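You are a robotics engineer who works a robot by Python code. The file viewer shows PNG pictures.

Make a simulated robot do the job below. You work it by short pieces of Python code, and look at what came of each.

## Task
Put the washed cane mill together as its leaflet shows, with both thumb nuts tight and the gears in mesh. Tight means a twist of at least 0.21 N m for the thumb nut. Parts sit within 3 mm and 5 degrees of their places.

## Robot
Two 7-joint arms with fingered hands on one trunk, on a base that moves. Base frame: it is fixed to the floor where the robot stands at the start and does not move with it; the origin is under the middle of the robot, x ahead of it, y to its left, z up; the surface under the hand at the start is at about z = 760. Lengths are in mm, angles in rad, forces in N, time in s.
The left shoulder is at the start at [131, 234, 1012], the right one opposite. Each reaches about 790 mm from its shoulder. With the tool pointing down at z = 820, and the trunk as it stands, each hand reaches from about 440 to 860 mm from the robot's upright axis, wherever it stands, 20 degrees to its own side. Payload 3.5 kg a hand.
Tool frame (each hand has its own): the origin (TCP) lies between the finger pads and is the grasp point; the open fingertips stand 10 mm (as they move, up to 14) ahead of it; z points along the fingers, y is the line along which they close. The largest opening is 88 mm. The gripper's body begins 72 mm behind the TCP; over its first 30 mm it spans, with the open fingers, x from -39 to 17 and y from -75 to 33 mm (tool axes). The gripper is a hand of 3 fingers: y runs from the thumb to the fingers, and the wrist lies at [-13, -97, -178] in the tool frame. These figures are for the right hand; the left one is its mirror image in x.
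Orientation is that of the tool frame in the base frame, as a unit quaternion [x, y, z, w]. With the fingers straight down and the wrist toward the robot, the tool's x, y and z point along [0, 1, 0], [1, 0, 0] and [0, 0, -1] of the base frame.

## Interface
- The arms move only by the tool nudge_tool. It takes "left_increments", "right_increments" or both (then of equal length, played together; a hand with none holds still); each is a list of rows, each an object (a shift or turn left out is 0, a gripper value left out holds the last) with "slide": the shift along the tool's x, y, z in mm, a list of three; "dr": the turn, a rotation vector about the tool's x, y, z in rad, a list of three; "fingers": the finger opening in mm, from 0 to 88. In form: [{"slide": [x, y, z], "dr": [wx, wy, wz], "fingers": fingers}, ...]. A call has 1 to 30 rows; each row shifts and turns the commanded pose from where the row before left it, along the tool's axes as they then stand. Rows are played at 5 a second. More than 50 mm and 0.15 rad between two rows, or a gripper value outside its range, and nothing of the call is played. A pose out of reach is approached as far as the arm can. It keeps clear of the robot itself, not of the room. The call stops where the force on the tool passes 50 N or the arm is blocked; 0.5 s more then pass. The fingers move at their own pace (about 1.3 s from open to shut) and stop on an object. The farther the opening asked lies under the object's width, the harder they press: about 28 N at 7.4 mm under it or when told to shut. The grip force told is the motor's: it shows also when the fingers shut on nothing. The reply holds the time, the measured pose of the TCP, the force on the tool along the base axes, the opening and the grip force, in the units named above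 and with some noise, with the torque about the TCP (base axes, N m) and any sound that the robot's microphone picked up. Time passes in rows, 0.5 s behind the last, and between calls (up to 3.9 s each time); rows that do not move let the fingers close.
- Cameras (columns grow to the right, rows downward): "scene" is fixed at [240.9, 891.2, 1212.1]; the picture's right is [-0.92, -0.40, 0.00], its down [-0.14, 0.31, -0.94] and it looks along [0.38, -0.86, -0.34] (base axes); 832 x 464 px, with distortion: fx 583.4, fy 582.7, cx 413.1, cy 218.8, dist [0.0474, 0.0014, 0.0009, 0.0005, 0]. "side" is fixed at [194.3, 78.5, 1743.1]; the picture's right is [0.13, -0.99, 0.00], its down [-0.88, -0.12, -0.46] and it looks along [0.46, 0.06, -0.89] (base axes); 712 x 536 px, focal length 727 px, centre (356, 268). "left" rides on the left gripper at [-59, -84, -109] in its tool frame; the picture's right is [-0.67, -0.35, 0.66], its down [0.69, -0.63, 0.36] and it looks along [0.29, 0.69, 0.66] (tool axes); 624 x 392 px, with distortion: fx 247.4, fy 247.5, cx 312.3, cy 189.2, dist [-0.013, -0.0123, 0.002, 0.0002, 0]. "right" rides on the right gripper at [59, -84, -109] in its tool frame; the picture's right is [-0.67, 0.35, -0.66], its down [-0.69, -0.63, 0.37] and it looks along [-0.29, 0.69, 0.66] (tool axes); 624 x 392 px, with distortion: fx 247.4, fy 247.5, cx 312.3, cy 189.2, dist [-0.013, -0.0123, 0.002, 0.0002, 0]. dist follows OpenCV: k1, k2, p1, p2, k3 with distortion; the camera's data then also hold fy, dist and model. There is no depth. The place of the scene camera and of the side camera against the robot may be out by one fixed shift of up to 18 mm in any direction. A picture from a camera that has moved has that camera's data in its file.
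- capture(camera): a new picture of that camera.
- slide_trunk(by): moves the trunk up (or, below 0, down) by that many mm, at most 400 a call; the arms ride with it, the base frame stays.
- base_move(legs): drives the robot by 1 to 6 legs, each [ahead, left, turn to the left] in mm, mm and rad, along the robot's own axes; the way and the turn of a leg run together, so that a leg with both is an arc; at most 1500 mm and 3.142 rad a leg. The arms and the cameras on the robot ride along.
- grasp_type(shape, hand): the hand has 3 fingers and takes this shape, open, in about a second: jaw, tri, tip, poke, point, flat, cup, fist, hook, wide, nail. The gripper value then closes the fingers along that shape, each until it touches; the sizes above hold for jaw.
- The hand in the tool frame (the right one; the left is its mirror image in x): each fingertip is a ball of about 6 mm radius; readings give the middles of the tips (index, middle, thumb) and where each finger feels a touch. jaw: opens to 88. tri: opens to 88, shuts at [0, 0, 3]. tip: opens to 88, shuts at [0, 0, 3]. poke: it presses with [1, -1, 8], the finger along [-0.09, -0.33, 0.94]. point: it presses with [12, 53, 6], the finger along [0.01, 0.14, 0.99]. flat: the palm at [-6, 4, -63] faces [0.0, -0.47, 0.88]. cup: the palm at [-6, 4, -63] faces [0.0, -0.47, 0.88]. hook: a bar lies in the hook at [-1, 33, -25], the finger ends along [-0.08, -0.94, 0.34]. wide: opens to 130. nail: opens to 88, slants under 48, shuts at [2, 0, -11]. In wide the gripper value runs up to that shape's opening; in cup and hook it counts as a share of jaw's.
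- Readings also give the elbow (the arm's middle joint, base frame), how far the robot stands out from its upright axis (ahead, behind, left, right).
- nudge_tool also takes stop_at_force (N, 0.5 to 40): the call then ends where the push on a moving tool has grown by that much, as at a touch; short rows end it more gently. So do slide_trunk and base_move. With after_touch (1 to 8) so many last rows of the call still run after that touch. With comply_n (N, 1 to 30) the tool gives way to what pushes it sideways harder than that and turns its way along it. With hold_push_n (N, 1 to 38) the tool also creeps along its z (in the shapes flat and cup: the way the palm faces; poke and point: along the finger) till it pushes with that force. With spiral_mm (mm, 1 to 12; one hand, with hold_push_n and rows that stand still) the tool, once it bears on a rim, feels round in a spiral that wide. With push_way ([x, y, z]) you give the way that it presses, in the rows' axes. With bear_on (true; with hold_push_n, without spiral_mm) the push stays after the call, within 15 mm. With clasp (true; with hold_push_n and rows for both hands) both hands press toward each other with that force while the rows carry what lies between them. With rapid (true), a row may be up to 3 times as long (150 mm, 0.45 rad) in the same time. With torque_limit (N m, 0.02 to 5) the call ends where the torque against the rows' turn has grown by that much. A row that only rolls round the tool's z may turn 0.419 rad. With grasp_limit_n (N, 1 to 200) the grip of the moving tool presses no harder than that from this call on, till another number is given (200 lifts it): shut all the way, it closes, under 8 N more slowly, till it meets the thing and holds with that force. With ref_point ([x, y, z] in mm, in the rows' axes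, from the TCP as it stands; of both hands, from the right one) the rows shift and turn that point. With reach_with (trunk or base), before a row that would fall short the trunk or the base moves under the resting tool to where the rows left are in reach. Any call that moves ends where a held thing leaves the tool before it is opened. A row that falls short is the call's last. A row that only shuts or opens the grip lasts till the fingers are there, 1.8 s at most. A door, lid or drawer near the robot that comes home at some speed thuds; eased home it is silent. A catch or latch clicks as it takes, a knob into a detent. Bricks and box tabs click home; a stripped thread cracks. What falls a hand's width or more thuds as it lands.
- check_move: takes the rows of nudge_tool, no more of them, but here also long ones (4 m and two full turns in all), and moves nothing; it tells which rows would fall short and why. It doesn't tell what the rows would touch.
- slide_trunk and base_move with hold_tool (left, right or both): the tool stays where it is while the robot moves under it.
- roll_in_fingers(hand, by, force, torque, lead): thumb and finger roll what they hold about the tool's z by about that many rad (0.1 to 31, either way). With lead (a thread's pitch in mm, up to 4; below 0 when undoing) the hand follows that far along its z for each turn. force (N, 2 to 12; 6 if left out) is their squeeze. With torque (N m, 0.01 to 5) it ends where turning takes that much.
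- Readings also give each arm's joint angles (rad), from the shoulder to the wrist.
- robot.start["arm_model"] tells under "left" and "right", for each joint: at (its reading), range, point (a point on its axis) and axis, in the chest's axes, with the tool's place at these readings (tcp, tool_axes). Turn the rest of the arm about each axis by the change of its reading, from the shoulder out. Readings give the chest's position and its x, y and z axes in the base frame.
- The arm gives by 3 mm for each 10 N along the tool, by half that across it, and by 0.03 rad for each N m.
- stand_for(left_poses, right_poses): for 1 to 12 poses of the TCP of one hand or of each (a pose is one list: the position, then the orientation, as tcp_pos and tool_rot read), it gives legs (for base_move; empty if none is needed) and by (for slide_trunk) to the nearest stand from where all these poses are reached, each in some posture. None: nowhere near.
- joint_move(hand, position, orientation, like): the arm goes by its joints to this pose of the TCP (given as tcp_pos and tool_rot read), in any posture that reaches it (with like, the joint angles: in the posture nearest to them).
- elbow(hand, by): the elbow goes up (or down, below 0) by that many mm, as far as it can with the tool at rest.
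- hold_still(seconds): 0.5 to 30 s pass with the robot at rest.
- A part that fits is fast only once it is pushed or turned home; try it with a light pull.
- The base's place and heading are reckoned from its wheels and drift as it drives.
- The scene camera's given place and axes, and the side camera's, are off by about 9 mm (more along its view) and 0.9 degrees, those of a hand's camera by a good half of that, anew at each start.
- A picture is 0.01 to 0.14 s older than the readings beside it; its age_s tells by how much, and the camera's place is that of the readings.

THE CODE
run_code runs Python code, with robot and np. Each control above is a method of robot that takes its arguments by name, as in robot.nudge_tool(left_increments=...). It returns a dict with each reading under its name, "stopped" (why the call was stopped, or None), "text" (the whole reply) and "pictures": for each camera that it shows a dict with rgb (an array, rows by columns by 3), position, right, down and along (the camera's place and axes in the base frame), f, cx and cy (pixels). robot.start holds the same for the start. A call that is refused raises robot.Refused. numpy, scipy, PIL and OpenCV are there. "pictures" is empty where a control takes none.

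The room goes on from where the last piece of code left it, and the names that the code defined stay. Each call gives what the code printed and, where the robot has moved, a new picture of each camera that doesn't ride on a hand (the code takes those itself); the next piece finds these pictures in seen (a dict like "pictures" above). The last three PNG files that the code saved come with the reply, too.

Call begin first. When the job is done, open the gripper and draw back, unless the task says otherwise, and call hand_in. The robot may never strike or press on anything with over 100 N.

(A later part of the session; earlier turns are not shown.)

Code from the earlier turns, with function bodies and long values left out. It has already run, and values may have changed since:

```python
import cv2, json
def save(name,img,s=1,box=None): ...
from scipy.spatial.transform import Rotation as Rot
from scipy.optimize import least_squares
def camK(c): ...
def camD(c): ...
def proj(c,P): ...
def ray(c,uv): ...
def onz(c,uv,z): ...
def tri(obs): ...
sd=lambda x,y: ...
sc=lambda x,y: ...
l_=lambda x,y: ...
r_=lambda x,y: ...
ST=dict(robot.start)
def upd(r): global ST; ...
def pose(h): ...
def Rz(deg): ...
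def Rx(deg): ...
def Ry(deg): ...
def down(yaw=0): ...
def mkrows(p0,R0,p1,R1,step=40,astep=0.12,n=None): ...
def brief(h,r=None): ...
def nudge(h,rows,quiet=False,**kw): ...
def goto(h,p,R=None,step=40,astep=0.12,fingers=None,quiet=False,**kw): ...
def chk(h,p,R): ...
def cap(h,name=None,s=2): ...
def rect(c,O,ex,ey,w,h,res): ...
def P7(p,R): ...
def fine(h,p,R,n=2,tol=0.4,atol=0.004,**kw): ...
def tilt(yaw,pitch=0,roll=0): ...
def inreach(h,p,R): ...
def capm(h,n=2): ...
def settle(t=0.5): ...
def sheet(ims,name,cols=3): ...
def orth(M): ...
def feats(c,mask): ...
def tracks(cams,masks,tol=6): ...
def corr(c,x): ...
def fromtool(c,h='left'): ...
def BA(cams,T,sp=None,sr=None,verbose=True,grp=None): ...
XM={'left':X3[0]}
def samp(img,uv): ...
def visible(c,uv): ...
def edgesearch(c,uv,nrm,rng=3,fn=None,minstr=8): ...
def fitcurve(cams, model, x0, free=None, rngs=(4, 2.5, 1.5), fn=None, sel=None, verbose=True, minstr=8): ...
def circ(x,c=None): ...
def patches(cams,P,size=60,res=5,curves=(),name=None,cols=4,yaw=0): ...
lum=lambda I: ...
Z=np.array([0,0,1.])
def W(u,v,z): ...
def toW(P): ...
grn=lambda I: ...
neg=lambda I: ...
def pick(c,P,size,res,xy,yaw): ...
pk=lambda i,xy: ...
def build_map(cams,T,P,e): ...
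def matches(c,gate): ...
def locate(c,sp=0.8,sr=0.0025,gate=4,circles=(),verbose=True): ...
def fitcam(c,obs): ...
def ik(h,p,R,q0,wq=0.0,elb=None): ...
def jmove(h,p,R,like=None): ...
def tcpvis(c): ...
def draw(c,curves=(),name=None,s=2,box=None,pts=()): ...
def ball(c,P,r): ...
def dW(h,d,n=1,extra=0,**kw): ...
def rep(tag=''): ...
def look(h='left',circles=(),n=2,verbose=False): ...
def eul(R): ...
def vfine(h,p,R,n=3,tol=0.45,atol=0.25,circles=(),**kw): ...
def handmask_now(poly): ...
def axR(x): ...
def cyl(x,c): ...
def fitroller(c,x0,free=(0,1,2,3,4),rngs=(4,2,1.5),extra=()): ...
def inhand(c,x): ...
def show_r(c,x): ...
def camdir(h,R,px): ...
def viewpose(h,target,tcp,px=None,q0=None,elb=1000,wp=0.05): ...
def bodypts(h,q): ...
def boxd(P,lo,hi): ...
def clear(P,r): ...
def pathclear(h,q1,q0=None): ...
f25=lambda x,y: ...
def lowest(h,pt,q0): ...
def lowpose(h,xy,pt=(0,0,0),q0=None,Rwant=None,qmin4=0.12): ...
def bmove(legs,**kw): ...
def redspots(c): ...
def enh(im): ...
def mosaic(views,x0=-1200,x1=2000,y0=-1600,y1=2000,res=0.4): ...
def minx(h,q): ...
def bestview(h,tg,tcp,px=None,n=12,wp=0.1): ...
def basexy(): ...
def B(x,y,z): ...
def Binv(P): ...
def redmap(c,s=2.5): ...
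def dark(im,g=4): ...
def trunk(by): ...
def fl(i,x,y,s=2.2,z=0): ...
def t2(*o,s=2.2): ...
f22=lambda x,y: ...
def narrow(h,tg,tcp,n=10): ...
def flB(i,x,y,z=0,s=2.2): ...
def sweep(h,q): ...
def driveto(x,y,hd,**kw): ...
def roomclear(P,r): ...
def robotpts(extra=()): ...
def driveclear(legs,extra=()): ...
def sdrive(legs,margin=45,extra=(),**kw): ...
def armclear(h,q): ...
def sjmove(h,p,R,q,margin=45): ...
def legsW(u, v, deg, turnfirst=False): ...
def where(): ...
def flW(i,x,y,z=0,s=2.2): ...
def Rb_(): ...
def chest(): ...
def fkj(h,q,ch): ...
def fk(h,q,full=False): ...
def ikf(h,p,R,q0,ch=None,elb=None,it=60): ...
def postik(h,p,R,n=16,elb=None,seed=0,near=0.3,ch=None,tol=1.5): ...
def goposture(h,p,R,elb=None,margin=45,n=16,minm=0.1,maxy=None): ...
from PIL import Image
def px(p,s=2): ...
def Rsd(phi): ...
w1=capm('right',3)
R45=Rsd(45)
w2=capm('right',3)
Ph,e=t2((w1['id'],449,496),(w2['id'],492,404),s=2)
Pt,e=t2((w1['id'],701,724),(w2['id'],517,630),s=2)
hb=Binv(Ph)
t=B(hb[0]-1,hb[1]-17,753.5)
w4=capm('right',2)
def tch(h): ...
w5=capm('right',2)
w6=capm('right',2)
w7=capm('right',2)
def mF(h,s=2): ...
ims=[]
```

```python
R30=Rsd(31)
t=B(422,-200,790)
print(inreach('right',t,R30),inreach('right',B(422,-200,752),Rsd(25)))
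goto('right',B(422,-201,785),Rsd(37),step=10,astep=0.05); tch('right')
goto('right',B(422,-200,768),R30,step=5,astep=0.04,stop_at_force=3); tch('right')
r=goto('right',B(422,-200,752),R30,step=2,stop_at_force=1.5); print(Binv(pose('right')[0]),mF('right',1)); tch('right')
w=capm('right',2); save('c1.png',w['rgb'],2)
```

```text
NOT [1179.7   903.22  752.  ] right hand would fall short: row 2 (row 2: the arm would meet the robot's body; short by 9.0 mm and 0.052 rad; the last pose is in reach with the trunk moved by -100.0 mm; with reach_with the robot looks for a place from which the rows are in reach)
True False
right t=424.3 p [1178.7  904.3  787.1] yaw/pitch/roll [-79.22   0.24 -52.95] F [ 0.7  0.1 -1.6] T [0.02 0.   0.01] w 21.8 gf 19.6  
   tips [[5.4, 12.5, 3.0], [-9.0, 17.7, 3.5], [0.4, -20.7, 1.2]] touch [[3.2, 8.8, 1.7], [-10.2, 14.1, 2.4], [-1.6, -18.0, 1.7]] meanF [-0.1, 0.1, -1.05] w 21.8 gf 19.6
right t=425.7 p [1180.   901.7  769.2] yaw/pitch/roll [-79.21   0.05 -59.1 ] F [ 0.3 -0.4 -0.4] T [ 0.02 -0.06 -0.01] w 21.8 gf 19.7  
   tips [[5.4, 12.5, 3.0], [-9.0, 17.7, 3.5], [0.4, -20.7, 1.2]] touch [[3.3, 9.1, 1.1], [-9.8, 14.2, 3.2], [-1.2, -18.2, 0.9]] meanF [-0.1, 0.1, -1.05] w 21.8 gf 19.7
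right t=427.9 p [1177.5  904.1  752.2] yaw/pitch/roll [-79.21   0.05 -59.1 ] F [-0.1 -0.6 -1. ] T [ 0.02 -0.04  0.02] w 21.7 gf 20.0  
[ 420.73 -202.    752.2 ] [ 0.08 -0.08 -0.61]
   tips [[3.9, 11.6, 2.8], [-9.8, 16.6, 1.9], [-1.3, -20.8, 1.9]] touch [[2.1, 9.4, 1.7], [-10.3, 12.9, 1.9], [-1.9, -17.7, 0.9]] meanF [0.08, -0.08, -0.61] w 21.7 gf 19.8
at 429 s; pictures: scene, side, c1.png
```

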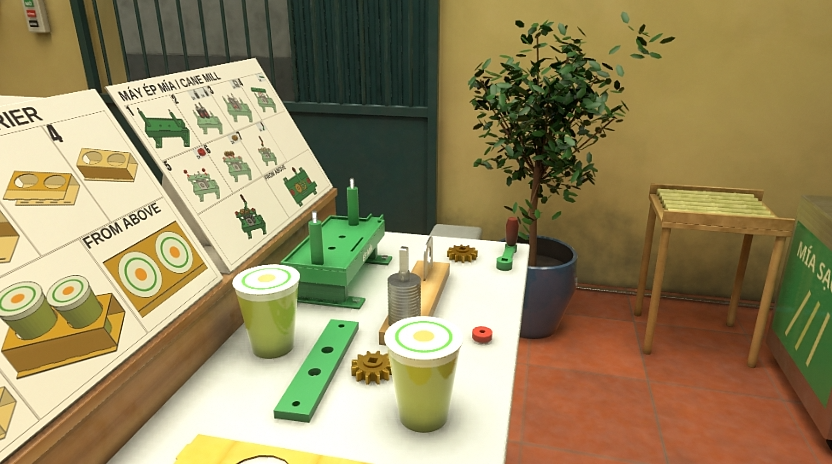

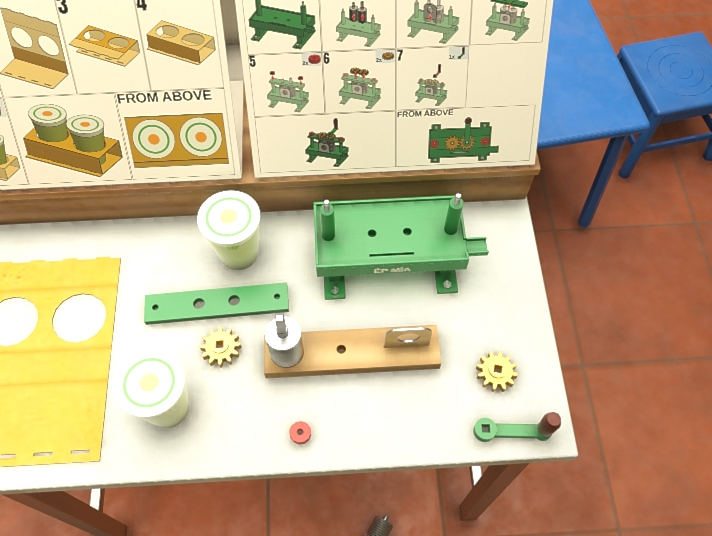

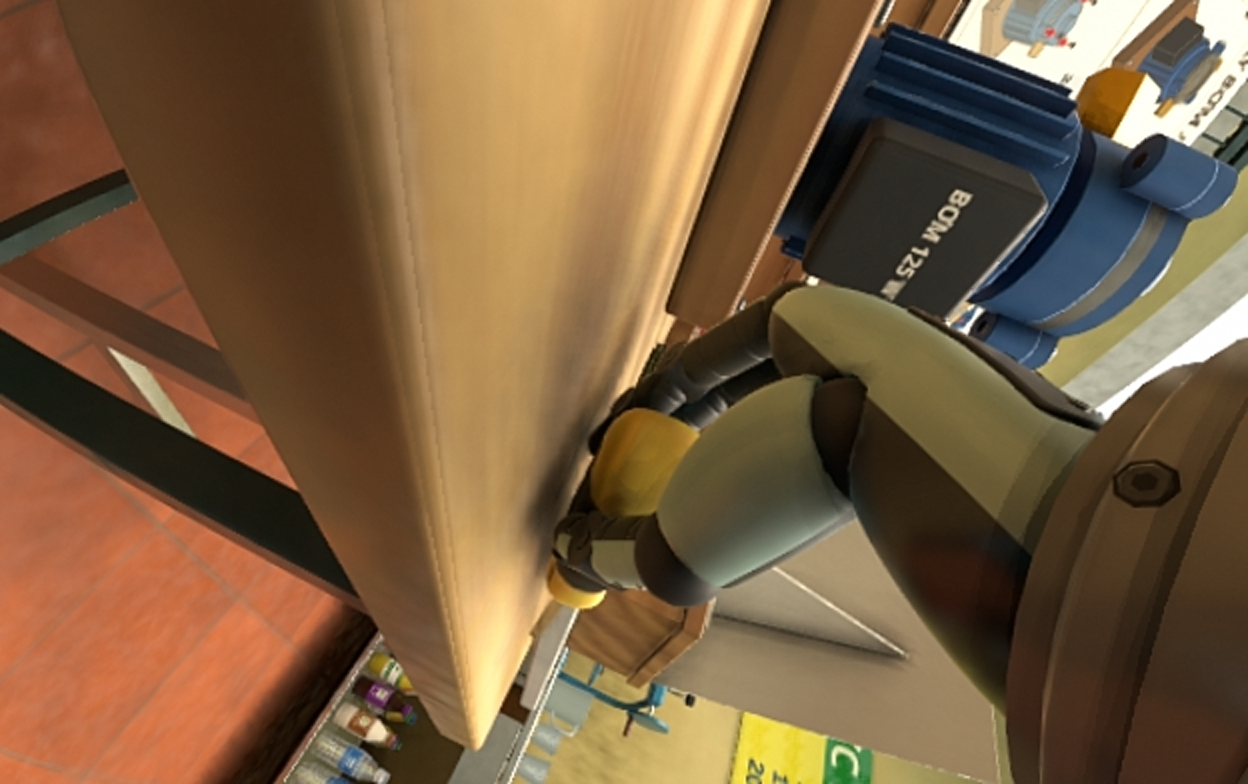

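```python
for k in range(5):
    dW('right',(0,0,-2),n=2,extra=1,quiet=True,stop_at_force=2); f=mF('right',1); print(Binv(pose('right')[0]),f)
    if f[2]>-0.1: break
tch('right')
nudge('right',[{'fingers':38},{},{},{}]); tch('right')
wa=capm('right',2)
def sdcen(phi,h='right'):
    T=np.array(ST[h+'_fingertips']); f=np.radians(phi); s=T[:,0]*np.cos(f)+T[:,2]*np.sin(f); y=T[:,1]
    r=least_squares(lambda c:np.hypot(s-c[0],y-c[1])-c[2],[0,0,20]); return r.x.round(1)
dW('right',(0,0,3),n=1,extra=1)
nudge('right',[{'fingers':0},{},{},{},{}],grasp_limit_n=5); tch('right'); print(sdcen(31),Binv(pose('right')[0]))
wb=capm('right',2)
sheet([cv2.resize(w['rgb'][130:392,200:400],None,fx=3,fy=3,interpolation=cv2.INTER_CUBIC) for w in(wa,wb)],'c1.png',2)
```

```text
[ 420.51 -201.55  751.1 ] [-0.12  0.23  0.37]
   tips [[3.9, 11.6, 2.8], [-9.8, 16.6, 1.9], [-1.3, -20.8, 1.9]] touch [[3.2, 9.4, 2.9], [-9.9, 12.4, 2.1], [-1.5, -17.3, 0.7]] meanF [-0.12, 0.23, 0.37] w 21.5 gf 20.2
right t=433.3 p [1179.2  903.   751.2] yaw/pitch/roll [-78.99  -0.1  -59.01] F [ 0.7 -1.7  2.4] T [-0.05 -0.04 -0.01] w 39.1 gf 0.2  
   tips [[4.8, 26.3, 3.1], [-9.5, 25.7, 3.8], [-0.3, -26.3, 1.4]] touch [[8.2, 27.2, 9.7], None, None] meanF [0.01, -0.12, 1.32] w 39.1 gf 0.2
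right t=434.9 p [1176.8  903.9  751.9] yaw/pitch/roll [-79.21   0.05 -59.1 ] F [-0.1 -0.1  0. ] T [0.   0.01 0.01] w 38.7 gf 0.1  
right t=436.6 p [1176.9  903.9  752. ] yaw/pitch/roll [-79.15  -0.05 -59.11] F [-0.1  0.4  1.1] T [-0.01  0.02  0.01] w 26.1 gf 3.2  
   tips [[4.9, 17.0, 3.6], [-9.3, 18.1, 2.8], [0.4, -21.8, 3.0]] touch [[3.2, 13.7, 4.6], [-8.1, 13.6, 3.9], [-1.3, -17.3, 2.2]] meanF [-0.01, -0.17, 0.62] w 26.1 gf 3.2
[-1.9 -1.8 20.4] [ 420.81 -202.62  752.  ]
at 437 s; pictures: scene, side, c1.png
```

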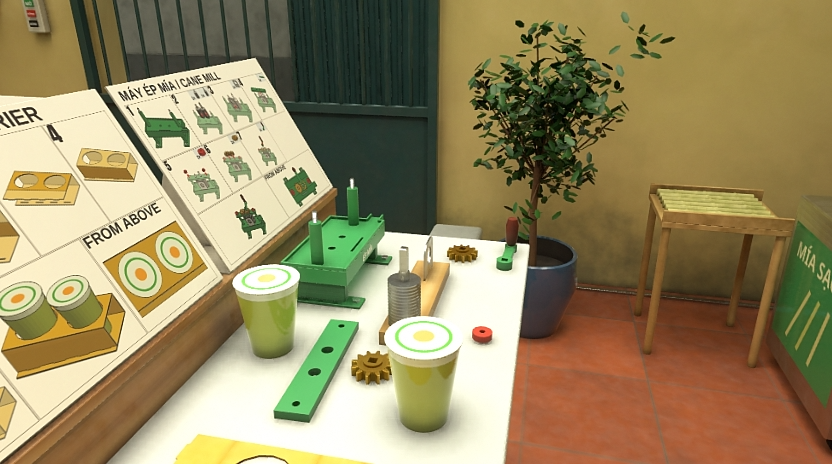

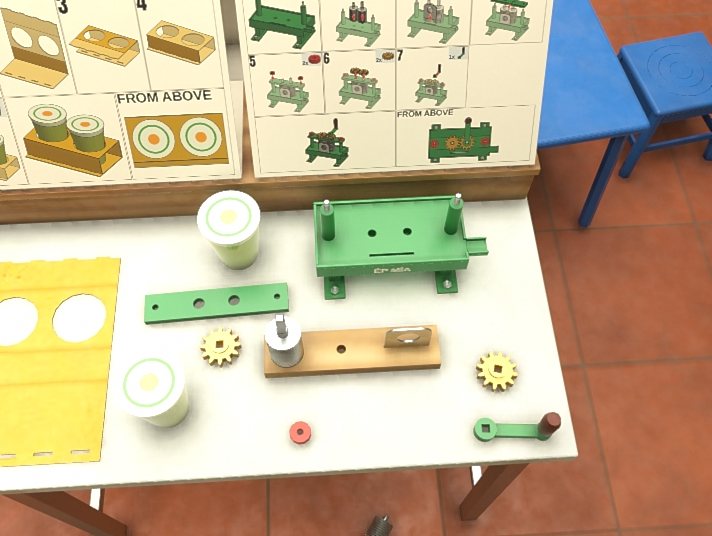

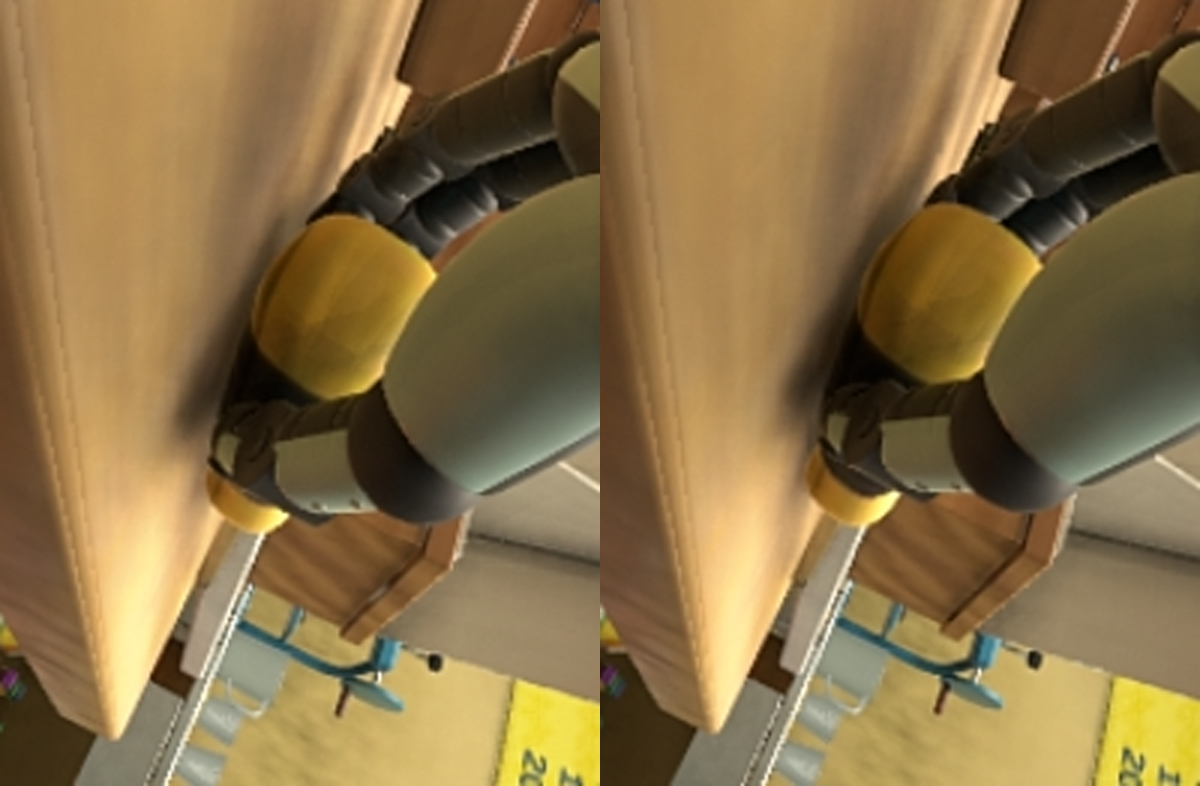

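```python
nudge('right',[{'fingers':38},{},{}],quiet=True)
dW('right',(0,0,2.8),n=1,extra=2)
nudge('right',[{'fingers':0},{},{},{},{}],grasp_limit_n=6,quiet=True); tch('right'); print(sdcen(31),Binv(pose('right')[0]))
nudge('right',[{'fingers':0},{},{},{},{},{}],grasp_limit_n=16,quiet=True); tch('right'); print(sdcen(31))
p,R=pose('right'); SDrest=(p.copy(),R.copy(),list(ST['robot x, y, heading']))
wa=capm('right',3); c=corr(wa,XM['right'])
tipW=Pt.copy(); tipW[2]=742
TIP=R.T@(tipW-p); print('tip in tool',TIP,proj(c,tipW))
Image.fromarray(draw(c,[[tipW]],s=4,box=(200,150,400,392))).save('c1.png')
```

```text
right t=438.9 p [1176.5  904.   755.6] yaw/pitch/roll [-79.31   0.   -59.2 ] F [ 0.   0.2 -0.3] T [-0.01 -0.01  0.  ] w 37.6 gf 0.0  
   tips [[5.1, 19.3, 3.2], [-9.5, 20.3, 4.6], [0.2, -20.4, 2.0]] touch [[4.9, 16.3, 2.1], [-8.1, 14.8, 4.7], [-1.5, -15.6, 1.7]] meanF [-0.2, -0.2, -0.21] w 27.7 gf 6.5
[-1.5  0.1 20.7] [ 420.46 -202.86  755.6 ]
   tips [[6.3, 19.2, 3.3], [-9.6, 19.4, 2.8], [-0.1, -19.4, 2.2]] touch [[4.1, 15.6, 2.3], [-7.9, 16.0, 2.8], [-0.8, -15.5, 2.1]] meanF [-0.26, 0.23, 0.06] w 25.8 gf 15.6
[-0.1  0.6 20. ]
tip in tool [-74.97   3.88 152.35] [[265.75 312.48]]
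at 442 s; pictures: scene, side, c1.png
```

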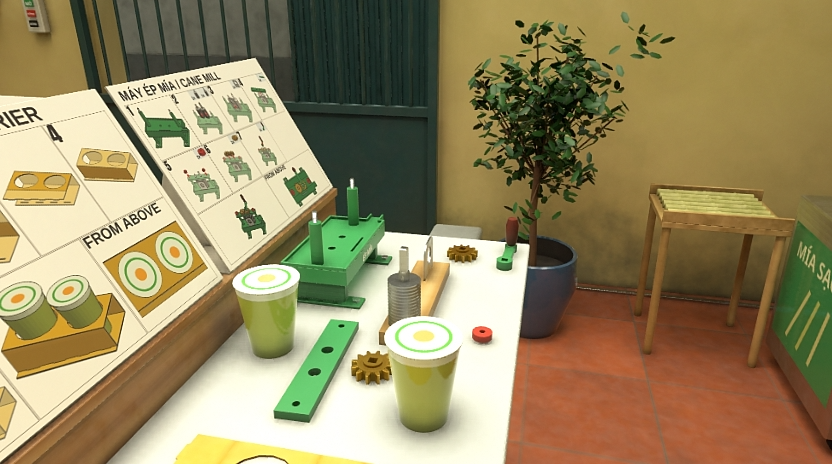

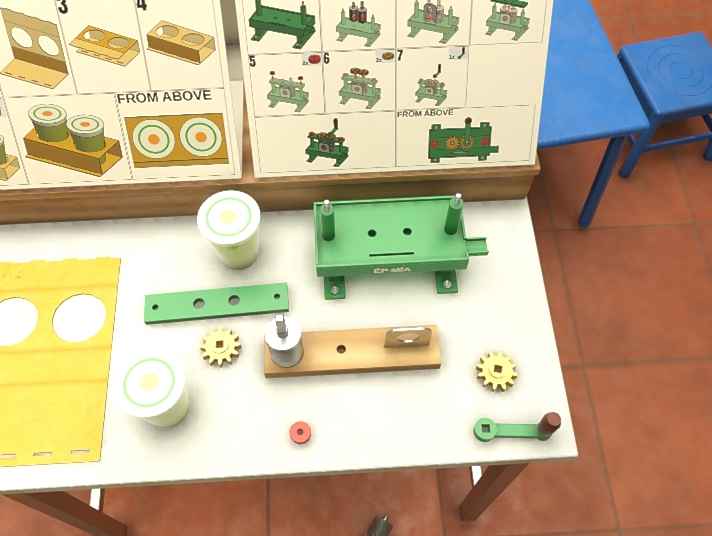

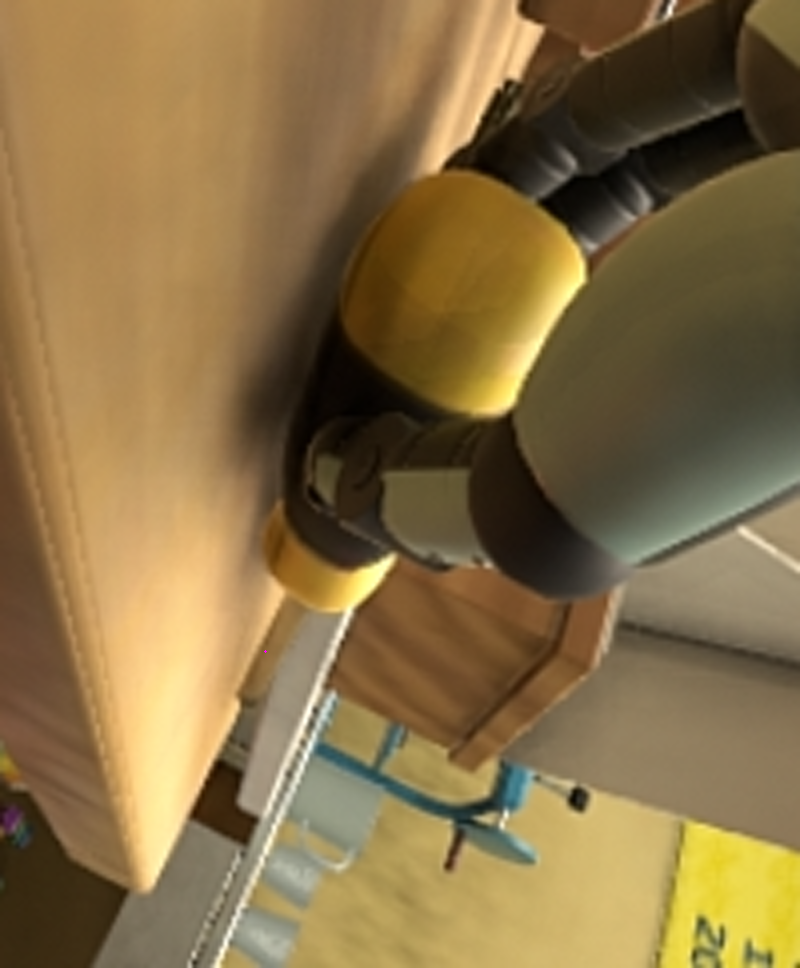

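```python
def pathrows(h,poses,fingers=None):
    p0,R0=pose(h); rows=[]
    for p,R in poses:
        rows+=mkrows(p0,R0,np.array(p,float),R,45,0.14); p0,R0=np.array(p,float),R
    return rows
def follow(h,poses,check=True,quiet=False,**kw):
    rows=pathrows(h,poses)
    for i in range(0,len(rows),30):
        if check:
            t=robot.check_move(**{h+'_increments':rows[i:i+30]})['text']
            if 'every row' not in t: print('NOT',t.split('\n')[0][:300]); return None
        r=nudge(h,rows[i:i+30],quiet=quiet,**kw)
        if r['stopped']: break
    return r
p,R=pose('right'); T0=np.array([-75,-4,152.]); tip0=p+R@T0
ps=[(tip0+[0,0,1+0.05*e]-Rsd(31+e)@T0,Rsd(31+e)) for e in np.arange(4,61,4)]
follow('right',ps); print(mF('right')); tch('right'); print(sdcen(26))
dW('right',(0,0,25),n=3,extra=1); print(mF('right')); tch('right'); print(sdcen(26))
wa=capm('right',3)
p,R=pose('right'); tipW=p+R@T0; print(Binv(tipW))
pv,Rv,qv,pss,a=bestview('left',tipW+[0,0,40],B(360,-30,900),n=8); print(Binv(pv),qv,a,Binv(pss[3]),armclear('left',qv))
Image.fromarray(draw(corr(wa,XM['right']),[[tipW]],s=4,box=(200,150,400,392))).save('c1.png')
```

```text
right t=445.5 p [1080.   885.5  898.3] yaw/pitch/roll [-79.22   0.12   1.16] F [-0.4 -0.6 -1.4] T [0.   0.05 0.01] w 23.8 gf 15.4  
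[-0.03 -0.19 -0.28]
   tips [[6.3, 18.7, 3.7], [-9.6, 19.4, 2.8], [-0.2, -19.3, 2.2]] touch [[3.7, 15.9, 2.3], [-8.3, 16.2, 3.2], [0.1, -14.8, 2.1]] meanF [-0.03, -0.19, -0.28] w 24.5 gf 15.2
[-0.9  0.6 19.9]
right t=449.1 p [1081.3  886.4  921.8] yaw/pitch/roll [-79.33   0.24   1.17] F [ 0.5 -0.3 -0.8] T [ 0.03 -0.04 -0.02] w 24.5 gf 16.3  
[ 0.17 -0.07 -0.81]
   tips [[3.9, 18.4, 2.8], [-9.6, 19.4, 2.8], [-0.2, -19.3, 2.2]] touch [[2.9, 16.3, 2.9], [-8.9, 16.7, 3.7], [-1.4, -15.2, 1.0]] meanF [0.17, -0.07, -0.81] w 24.5 gf 15.3
[-2.9  0.1 19.8]
[ 415.88 -372.41  768.51]
[359.46 -30.32 900.33] [ 1.14  0.53 -2.08  1.57 -0.95 -0.61 -2.5 ] 0.12422086881950137 [ 293.47  321.65 1218.61] (np.float64(67.81742143038815), 'benchitems')
at 451 s; pictures: scene, side, c1.png
```

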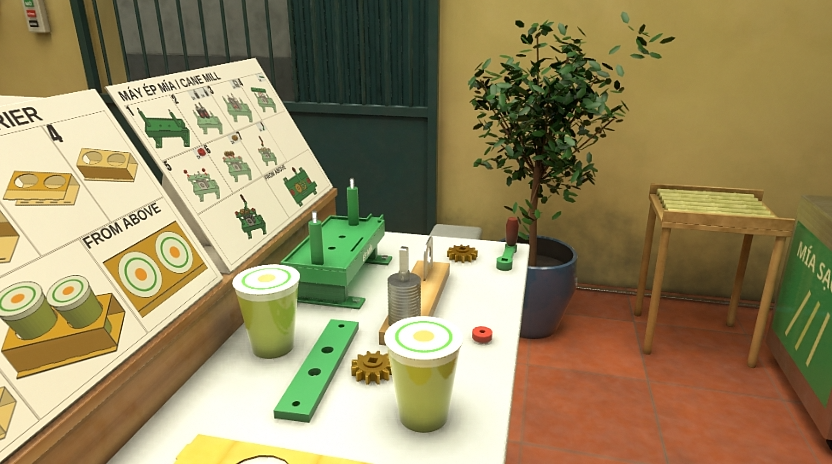

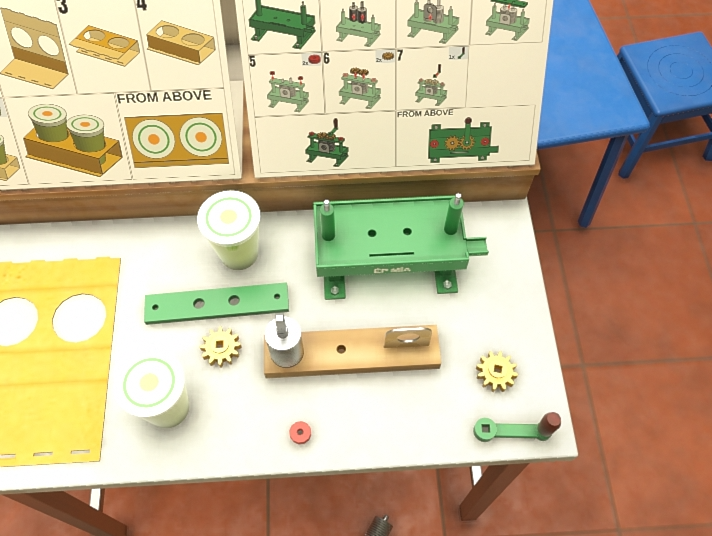

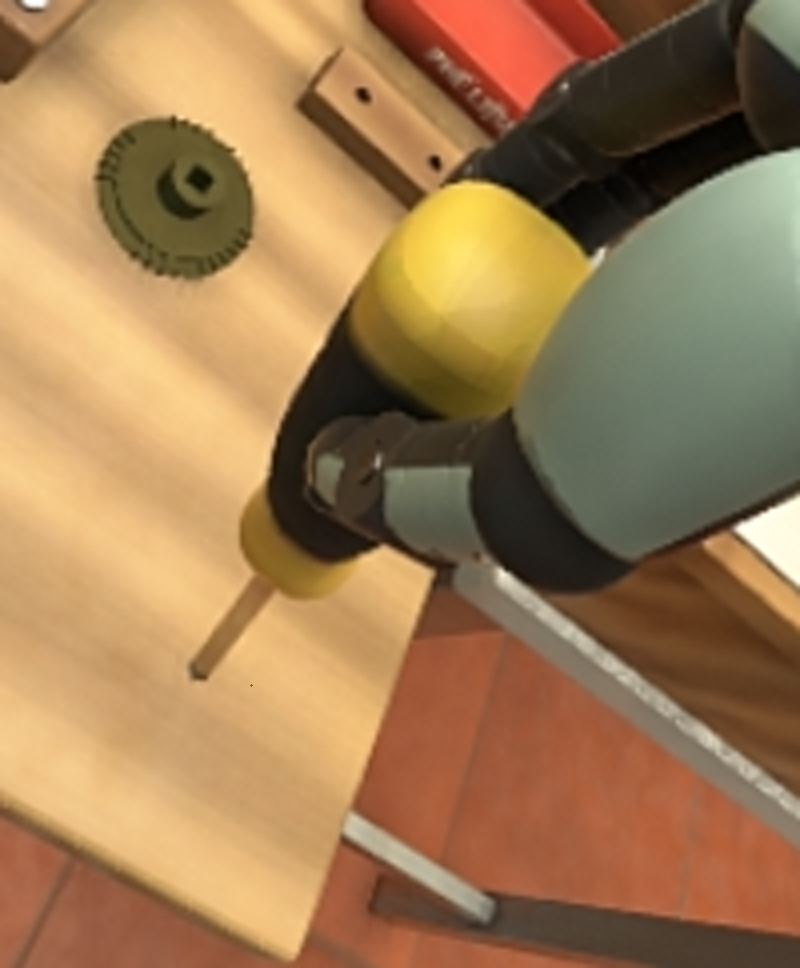

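```python
sjmove('left',pv,Rv,qv)
wl=capm('left',3); wr=capm('right',3)
save('c1.png',wl['rgb'],2); print(proj(corr(wl,XM['left']),tipW))
```

```text
arm clearance (np.float64(67.81742143038815), 'benchitems')
left t=454.3 p [1333.9  996.7  901.1] yaw/pitch/roll [-96.56  -0.27 -54.19] F [0.9 0.6 0.1] T [-0.02  0.01  0.  ] w 69.4 gf 0.0  
   q [1.141, 0.543, -2.068, 1.597, -0.934, -0.613, -2.527] elbow [1670.8, 1125.5, 1218.1]
[[430.3  189.38]]
at 454 s; pictures: scene, side, c1.png
```

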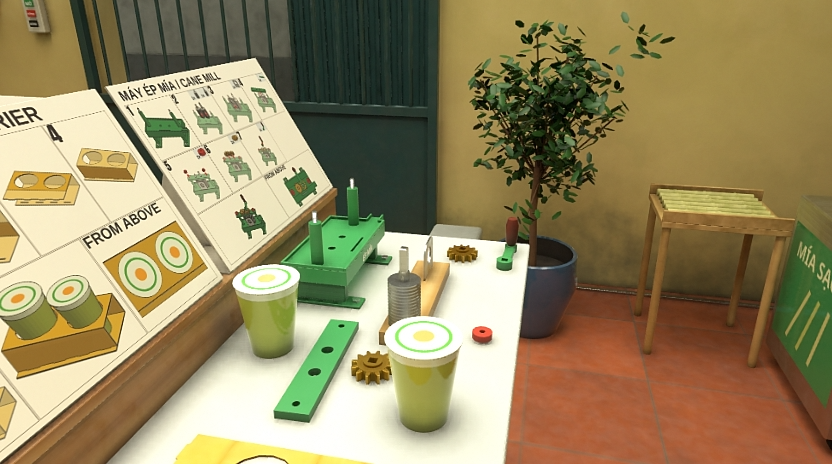

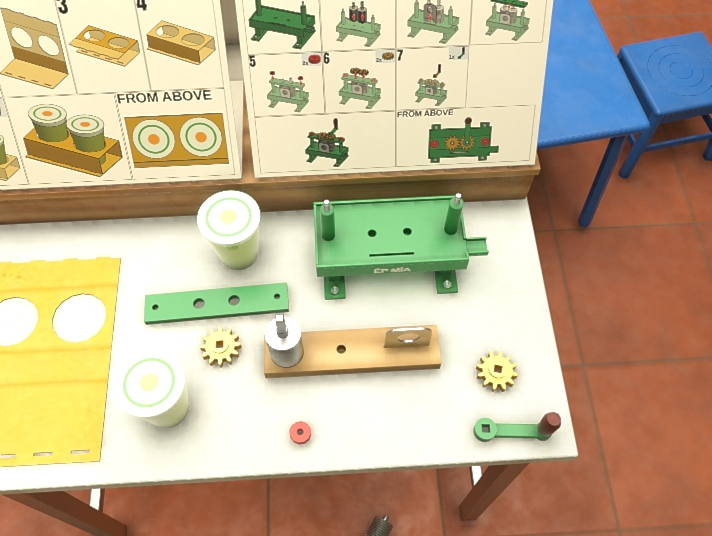

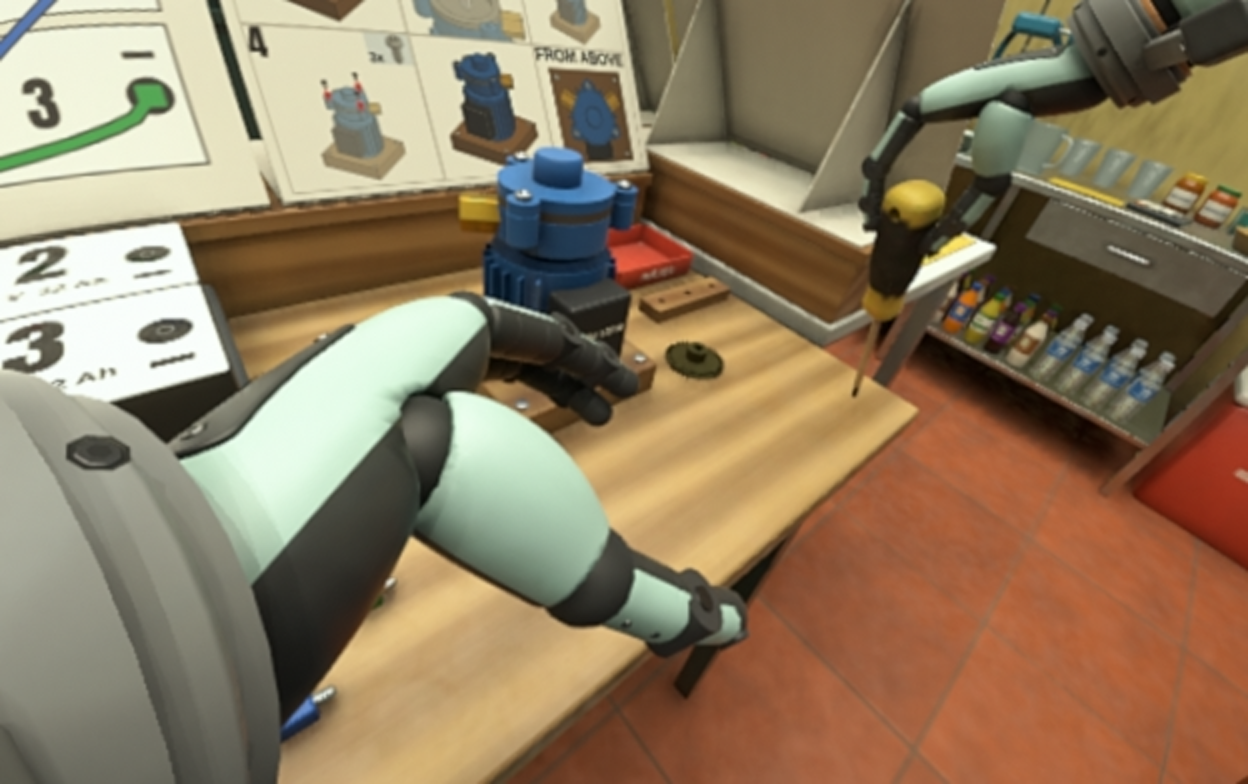

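```python
P,e=tri([(corr(wl,XM['left']),px((854,398))),(corr(wr,XM['right']),(249.0,319.3))]); p,R=pose('right'); TIP=R.T@(P-p); print(TIP,np.linalg.norm(TIP),e)
LSD=np.linalg.norm(TIP)
def Rs(az,e,roll=0,a=None):
    # screwdriver axis a (tool) -> azimuth az (deg, base-robot axes), sloping down by e; roll=0: tool y side down
    a=(TIP if a is None else a); a=a/np.linalg.norm(a); n=np.array([0,1.,0]); n=n-a*(n@a); n/=np.linalg.norm(n)
    n=Rot.from_rotvec(a*np.radians(roll)).apply(n)
    Rb=basexy()[1]; hdir=Rb@Rz(az)@np.array([1,0,0.]); e=np.radians(e)
    A=np.cos(e)*hdir-np.sin(e)*Z; N=-np.sin(e)*hdir-np.cos(e)*Z
    return np.c_[A,N,np.cross(A,N)]@np.c_[a,n,np.cross(a,n)].T
WR=np.array([-13,-97,-178.])
for roll in(-45,-30,-15,0,15,30,45):
    print(roll,[round((Rs(0,e,roll)@(WR-TIP))[2]) for e in(20,25,30,35,45,60,75,90)])
for az in(-90,-135,-45):
  for e in(75,30,0,-20):
    R=Rs(az,e,0); t=B(440,-300,770) if e>0 else B(440,-300,780+(-e)*3)
    o=postik('right',t-R@TIP,R,n=5); print(az,e,Binv(t-R@TIP).round(0),[(x[1],round(x[2],2),Binv(x[3]).round(0)) for x in o[:1]])
```

```text
[-67.54  -7.5  168.08] 181.29666867907463 [1.4, 1.4]
-45 [236, 259, 280, 299, 330, 357, 359, 337]
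-30 [237, 259, 280, 299, 330, 357, 359, 337]
-15 [228, 252, 273, 292, 324, 352, 357, 337]
0 [213, 236, 258, 278, 312, 344, 353, 337]
15 [190, 215, 238, 259, 295, 332, 347, 337]
30 [163, 188, 212, 235, 274, 317, 339, 337]
45 [132, 159, 184, 208, 251, 301, 331, 337]
-90 75 [ 440. -253.  945.] [(array([ 1.15,  0.82, -1.57,  1.02, -1.34,  1.45,  1.5 ]), np.float64(0.99), array([ 279., -389., 1262.]))]
-90 30 [ 440. -143.  861.] []
-90 0 [ 440. -119.  780.] []
-90 -20 [ 440. -130.  778.] []
-135 75 [ 473. -267.  945.] [(array([ 0.98,  0.97, -1.34,  1.17,  2.36, -1.04, -0.27]), np.float64(0.5), array([ 239., -436., 1250.]))]
-135 30 [ 551. -189.  861.] []
-135 0 [ 568. -172.  780.] []
-135 -20 [ 560. -180.  778.] []
-45 75 [ 407. -267.  945.] [(array([ 1.03,  0.76, -1.3 ,  1.16, -2.04,  1.96,  0.86]), np.float64(0.82), array([ 271., -383., 1231.]))]
-45 30 [ 329. -189.  861.] [(array([ 1.24,  0.41, -2.01,  1.56,  1.63, -1.49, -0.02]), np.float64(0.55), array([ 309., -276., 1232.]))]
-45 0 [ 312. -172.  780.] [(array([ 0.75,  0.02, -1.88,  0.88,  1.21, -1.97,  0.26]), np.float64(0.42), array([ 207., -195., 1094.]))]
-45 -20 [ 320. -180.  778.] []
at 454 s; pictures: none, as the robot has not moved
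```

```python
def simpath(h,poses,q0=None,ch=None,elb=None):
    q=np.array(ST[h+'_joint angles']) if q0 is None else np.array(q0); out=[]
    for p,R in poses:
        q2,e,m,el=ikf(h,np.array(p,float),R,q,ch,elb,it=40); out.append((e,m,np.abs(q2-q).max(),q2,el)); q=q2
    return out
C,o=chest()
for dz in(0,-120,-220):
  for az in(-75,-60,-45,-30):
    tp=B(500,-370,765)
    ps=[(tp+[0,0,max(0,12-e)*3.2]-Rs(az,e,0)@TIP,Rs(az,e,0)) for e in np.arange(70,-16,-5)]
    ch=(C,o+[0,0,dz]); oo=postik('right',*ps[0],n=6,ch=ch)
    for x in oo[:2]:
        s=simpath('right',ps,x[1],ch); print(dz,az,x[1],'err',round(max(t[0] for t in s),1),'marg',round(min(t[1] for t in s),2),'jump',round(max(t[2] for t in s),2),s[-1][3],Binv(s[-1][4]).round(0))
print(ST['right_joint angles'])
```

```text
0 -60 [ 1.08  0.59 -1.26  0.57  2.36 -1.97 -1.13] err 49.0 marg 0.02 jump 0.33 [ 0.82 -0.24 -1.68  0.06  0.95 -1.72 -0.05] [ 198. -116. 1116.]
0 -60 [ 1.1   0.59 -1.33  0.57 -2.    1.95  0.72] err 53.9 marg 0.1 jump 0.35 [ 0.96 -0.09 -2.3   0.49 -2.59  1.92  2.15] [ 235. -160. 1129.]
0 -45 [ 1.1   0.68 -1.41  0.8   2.37 -1.93 -1.27] err 0.0 marg 0.45 jump 0.2 [ 0.78  0.05 -1.98  0.69  1.13 -1.92  0.24] [ 215. -204. 1099.]
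0 -45 [ 1.08  0.68 -1.35  0.8  -2.09  1.96  0.61] err 0.0 marg 0.13 jump 0.21 [ 0.92 -0.06 -2.43  0.68 -2.69  1.75  2.35] [ 229. -175. 1118.]
0 -30 [ 1.17  0.76 -1.62  0.99  2.36 -1.81 -1.47] err 0.0 marg 0.5 jump 0.19 [ 0.77  0.3  -2.07  1.15  0.93 -2.03  0.4 ] [ 221. -281. 1105.]
0 -30 [ 1.06  0.75 -1.38  0.98 -2.18  1.96  0.48] err 20.1 marg 0.01 jump 0.26 [ 1.01  0.06 -2.56  1.14 -2.85  1.77  2.63] [ 256. -205. 1140.]
-120 -75 [ 1.27  0.82 -1.37  0.84 -1.84  2.04  1.04] err 34.8 marg 0.25 jump 0.17 [ 1.24 -0.1  -2.32  0.44 -2.32  2.13  1.93] [ 275. -137. 1075.]
-120 -75 [ 1.08  0.72 -0.81  0.83  2.44 -2.39 -0.47] err 47.7 marg 0.33 jump 0.18 [ 1.03 -0.03 -1.3   0.44  1.21 -2.36  0.25] [ 266. -161. 1046.]
-120 -60 [ 1.38  0.86 -1.62  0.98 -1.68  1.96  0.89] err 0.0 marg 0.29 jump 0.18 [ 1.28  0.04 -2.28  0.94 -2.51  2.03  2.21] [ 296. -172. 1092.]
-120 -60 [ 1.26  0.86 -1.37  0.98 -1.95  2.11  0.86] err 0.0 marg 0.29 jump 0.17 [ 1.28  0.04 -2.28  0.94 -2.51  2.03  2.21] [ 296. -172. 1092.]
-120 -45 [ 1.25  0.9  -1.36  1.12 -2.07  2.17  0.66] err 0.0 marg 0.14 jump 0.18 [ 1.38  0.12 -2.42  1.42 -2.59  1.93  2.53] [ 312. -188. 1124.]
-120 -45 [ 1.15  0.87 -1.16  1.12  2.55 -2.32 -0.85] err 0.0 marg 0.32 jump 0.16 [ 1.15  0.32 -2.06  1.43  1.67 -2.36  0.71] [ 296. -257. 1078.]
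-120 -30 [ 1.24  0.96 -1.36  1.26 -2.18  2.21  0.47] err 5.6 marg 0.01 jump 0.25 [ 1.39  0.16 -2.56  1.73 -2.85  1.94  2.72] [ 315. -202. 1129.]
-120 -30 [ 1.24  0.96 -1.37  1.26  2.52 -2.2  -1.11] err 0.0 marg 0.35 jump 0.18 [ 1.09  0.49 -2.14  1.74  1.4  -2.45  0.78] [ 285. -313. 1076.]
-220 -75 [ 1.47  0.92 -1.47  0.94 -1.78  2.19  1.03] err 0.0 marg 0.37 jump 0.15 [ 1.44  0.04 -2.19  0.72 -2.45  2.3   1.86] [ 309. -156. 1038.]
-220 -75 [ 1.31  0.88 -1.08  0.93  2.81 -2.45 -0.33] err 0.0 marg 0.05 jump 0.11 [ 1.4   0.07 -2.08  0.72  2.31 -2.39  0.46] [ 309. -164. 1031.]
-220 -60 [ 1.46  0.96 -1.44  1.06 -1.92  2.29  0.81] err 0.0 marg 0.34 jump 0.17 [ 1.57  0.21 -2.23  1.36 -2.45  2.14  2.25] [ 327. -191. 1090.]
-220 -45 [ 1.61  1.   -1.73  1.2  -1.74  2.16  0.65] err 0.0 marg 0.21 jump 0.19 [ 1.66  0.25 -2.35  1.77 -2.54  2.    2.54] [ 330. -198. 1118.]
-220 -45 [ 1.45  1.   -1.43  1.2  -2.05  2.36  0.58] err 0.0 marg 0.21 jump 0.18 [ 1.66  0.25 -2.35  1.77 -2.54  2.    2.54] [ 330. -198. 1118.]
-220 -30 [ 1.48  1.06 -1.48  1.33 -2.1   2.36  0.39] err 0.0 marg 0.05 jump 0.24 [ 1.67  0.26 -2.51  2.07 -2.81  2.    2.73] [ 330. -205. 1123.]
-220 -30 [ 1.53  1.06 -1.58  1.33  2.81 -2.29 -1.05] err 0.0 marg 0.06 jump 0.17 [ 1.45  0.52 -2.26  2.08  1.71 -2.47  0.97] [ 323. -294. 1079.]
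[0.665, 1.232, -1.278, 1.929, 0.609, -0.927, 1.635]
at 454 s; pictures: none, as the robot has not moved
```

```python
def findtip(w,guess):
    g=w['rgb'].astype(float).sum(2); x,y=int(round(guess[0])),int(round(guess[1]))
    return g[y-8:y+9,x-8:x+9]
def crop(w,c,r=40,s=6):
    x,y=int(round(c[0])),int(round(c[1])); im=cv2.copyMakeBorder(w['rgb'],r,r,r,r,cv2.BORDER_CONSTANT)[y:y+2*r,x:x+2*r]
    im=cv2.resize(im,None,fx=s,fy=s,interpolation=cv2.INTER_CUBIC).copy()
    cx,cy=int((c[0]-x+r+.5)*s),int((c[1]-y+r+.5)*s)
    for d in(-1,1): cv2.line(im,(cx+d*14,cy),(cx+d*40,cy),(0,255,255),1); cv2.line(im,(cx,cy+d*14),(cx,cy+d*40),(0,255,255),1)
    return im
from scipy.spatial.transform import Slerp
def tippath(h,tip1,R1,n,T=None):
    T=TIP if T is None else T; p,R=pose(h); t0=p+R@T; S=Slerp([0,1],Rot.from_matrix([R,R1])); out=[]
    for s in np.linspace(0,1,n+1)[1:]:
        Rk=S(s).as_matrix(); out.append((t0+(np.array(tip1)-t0)*s-Rk@T,Rk))
    return out
R1=Rs(-35,60,180); ims=[crop(wr,(249,319.3))]
follow('right',tippath('right',B(500,-400,765),R1,10)); tch('right'); ims.append(crop(capm('right',2),(249,319.3)))
follow('right',tippath('right',B(520,-400,765),Rs(-35,25,180),10)); tch('right'); ims.append(crop(capm('right',2),(249,319.3)))
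print(mF('right',30)); tch('right'); ims.append(crop(capm('right',2),(249,319.3))); print(sdcen(22))
sheet(ims,'c1.png',4); save('c2.png',capm('left',2)['rgb'],2)
```

```text
right t=456.7 p [1036.5  872.2  922. ] yaw/pitch/roll [-114.44  -32.19   22.31] F [-0.1 -0.1 -0.9] T [ 0.02 -0.01 -0.01] w 24.5 gf 16.6  
   tips [[4.3, 17.6, 3.0], [-9.3, 19.4, 2.9], [-0.8, -19.4, 1.7]] touch [[2.7, 14.5, 2.6], [-8.8, 14.6, 3.4], [-0.7, -16.2, 1.8]] meanF [0.17, -0.07, -0.81] w 24.5 gf 16.6
right t=460.7 p [1069.6  917.9  842. ] yaw/pitch/roll [-115.03  -67.35   22.55] F [ 0.6  0.3 -0.1] T [ 0.03  0.   -0.02] w 24.6 gf 15.9  
   tips [[4.3, 17.3, 3.3], [-9.3, 19.4, 2.9], [-0.8, -19.4, 1.7]] touch [[3.3, 13.8, 2.0], [-8.6, 15.1, 2.8], [-0.5, -16.0, 1.9]] meanF [0.17, -0.07, -0.81] w 24.6 gf 15.9
[ 0.05  0.02 -0.8 ]
   tips [[5.2, 17.3, 3.5], [-9.2, 18.3, 3.2], [-0.3, -19.3, 2.5]] touch [[3.3, 14.5, 2.3], [-8.3, 15.1, 2.6], [0.0, -15.7, 2.0]] meanF [0.05, 0.02, -0.8] w 23.6 gf 15.7
[-1.9 -0.2 19.3]
at 491 s; pictures: scene, side, c1.png, c2.png
```

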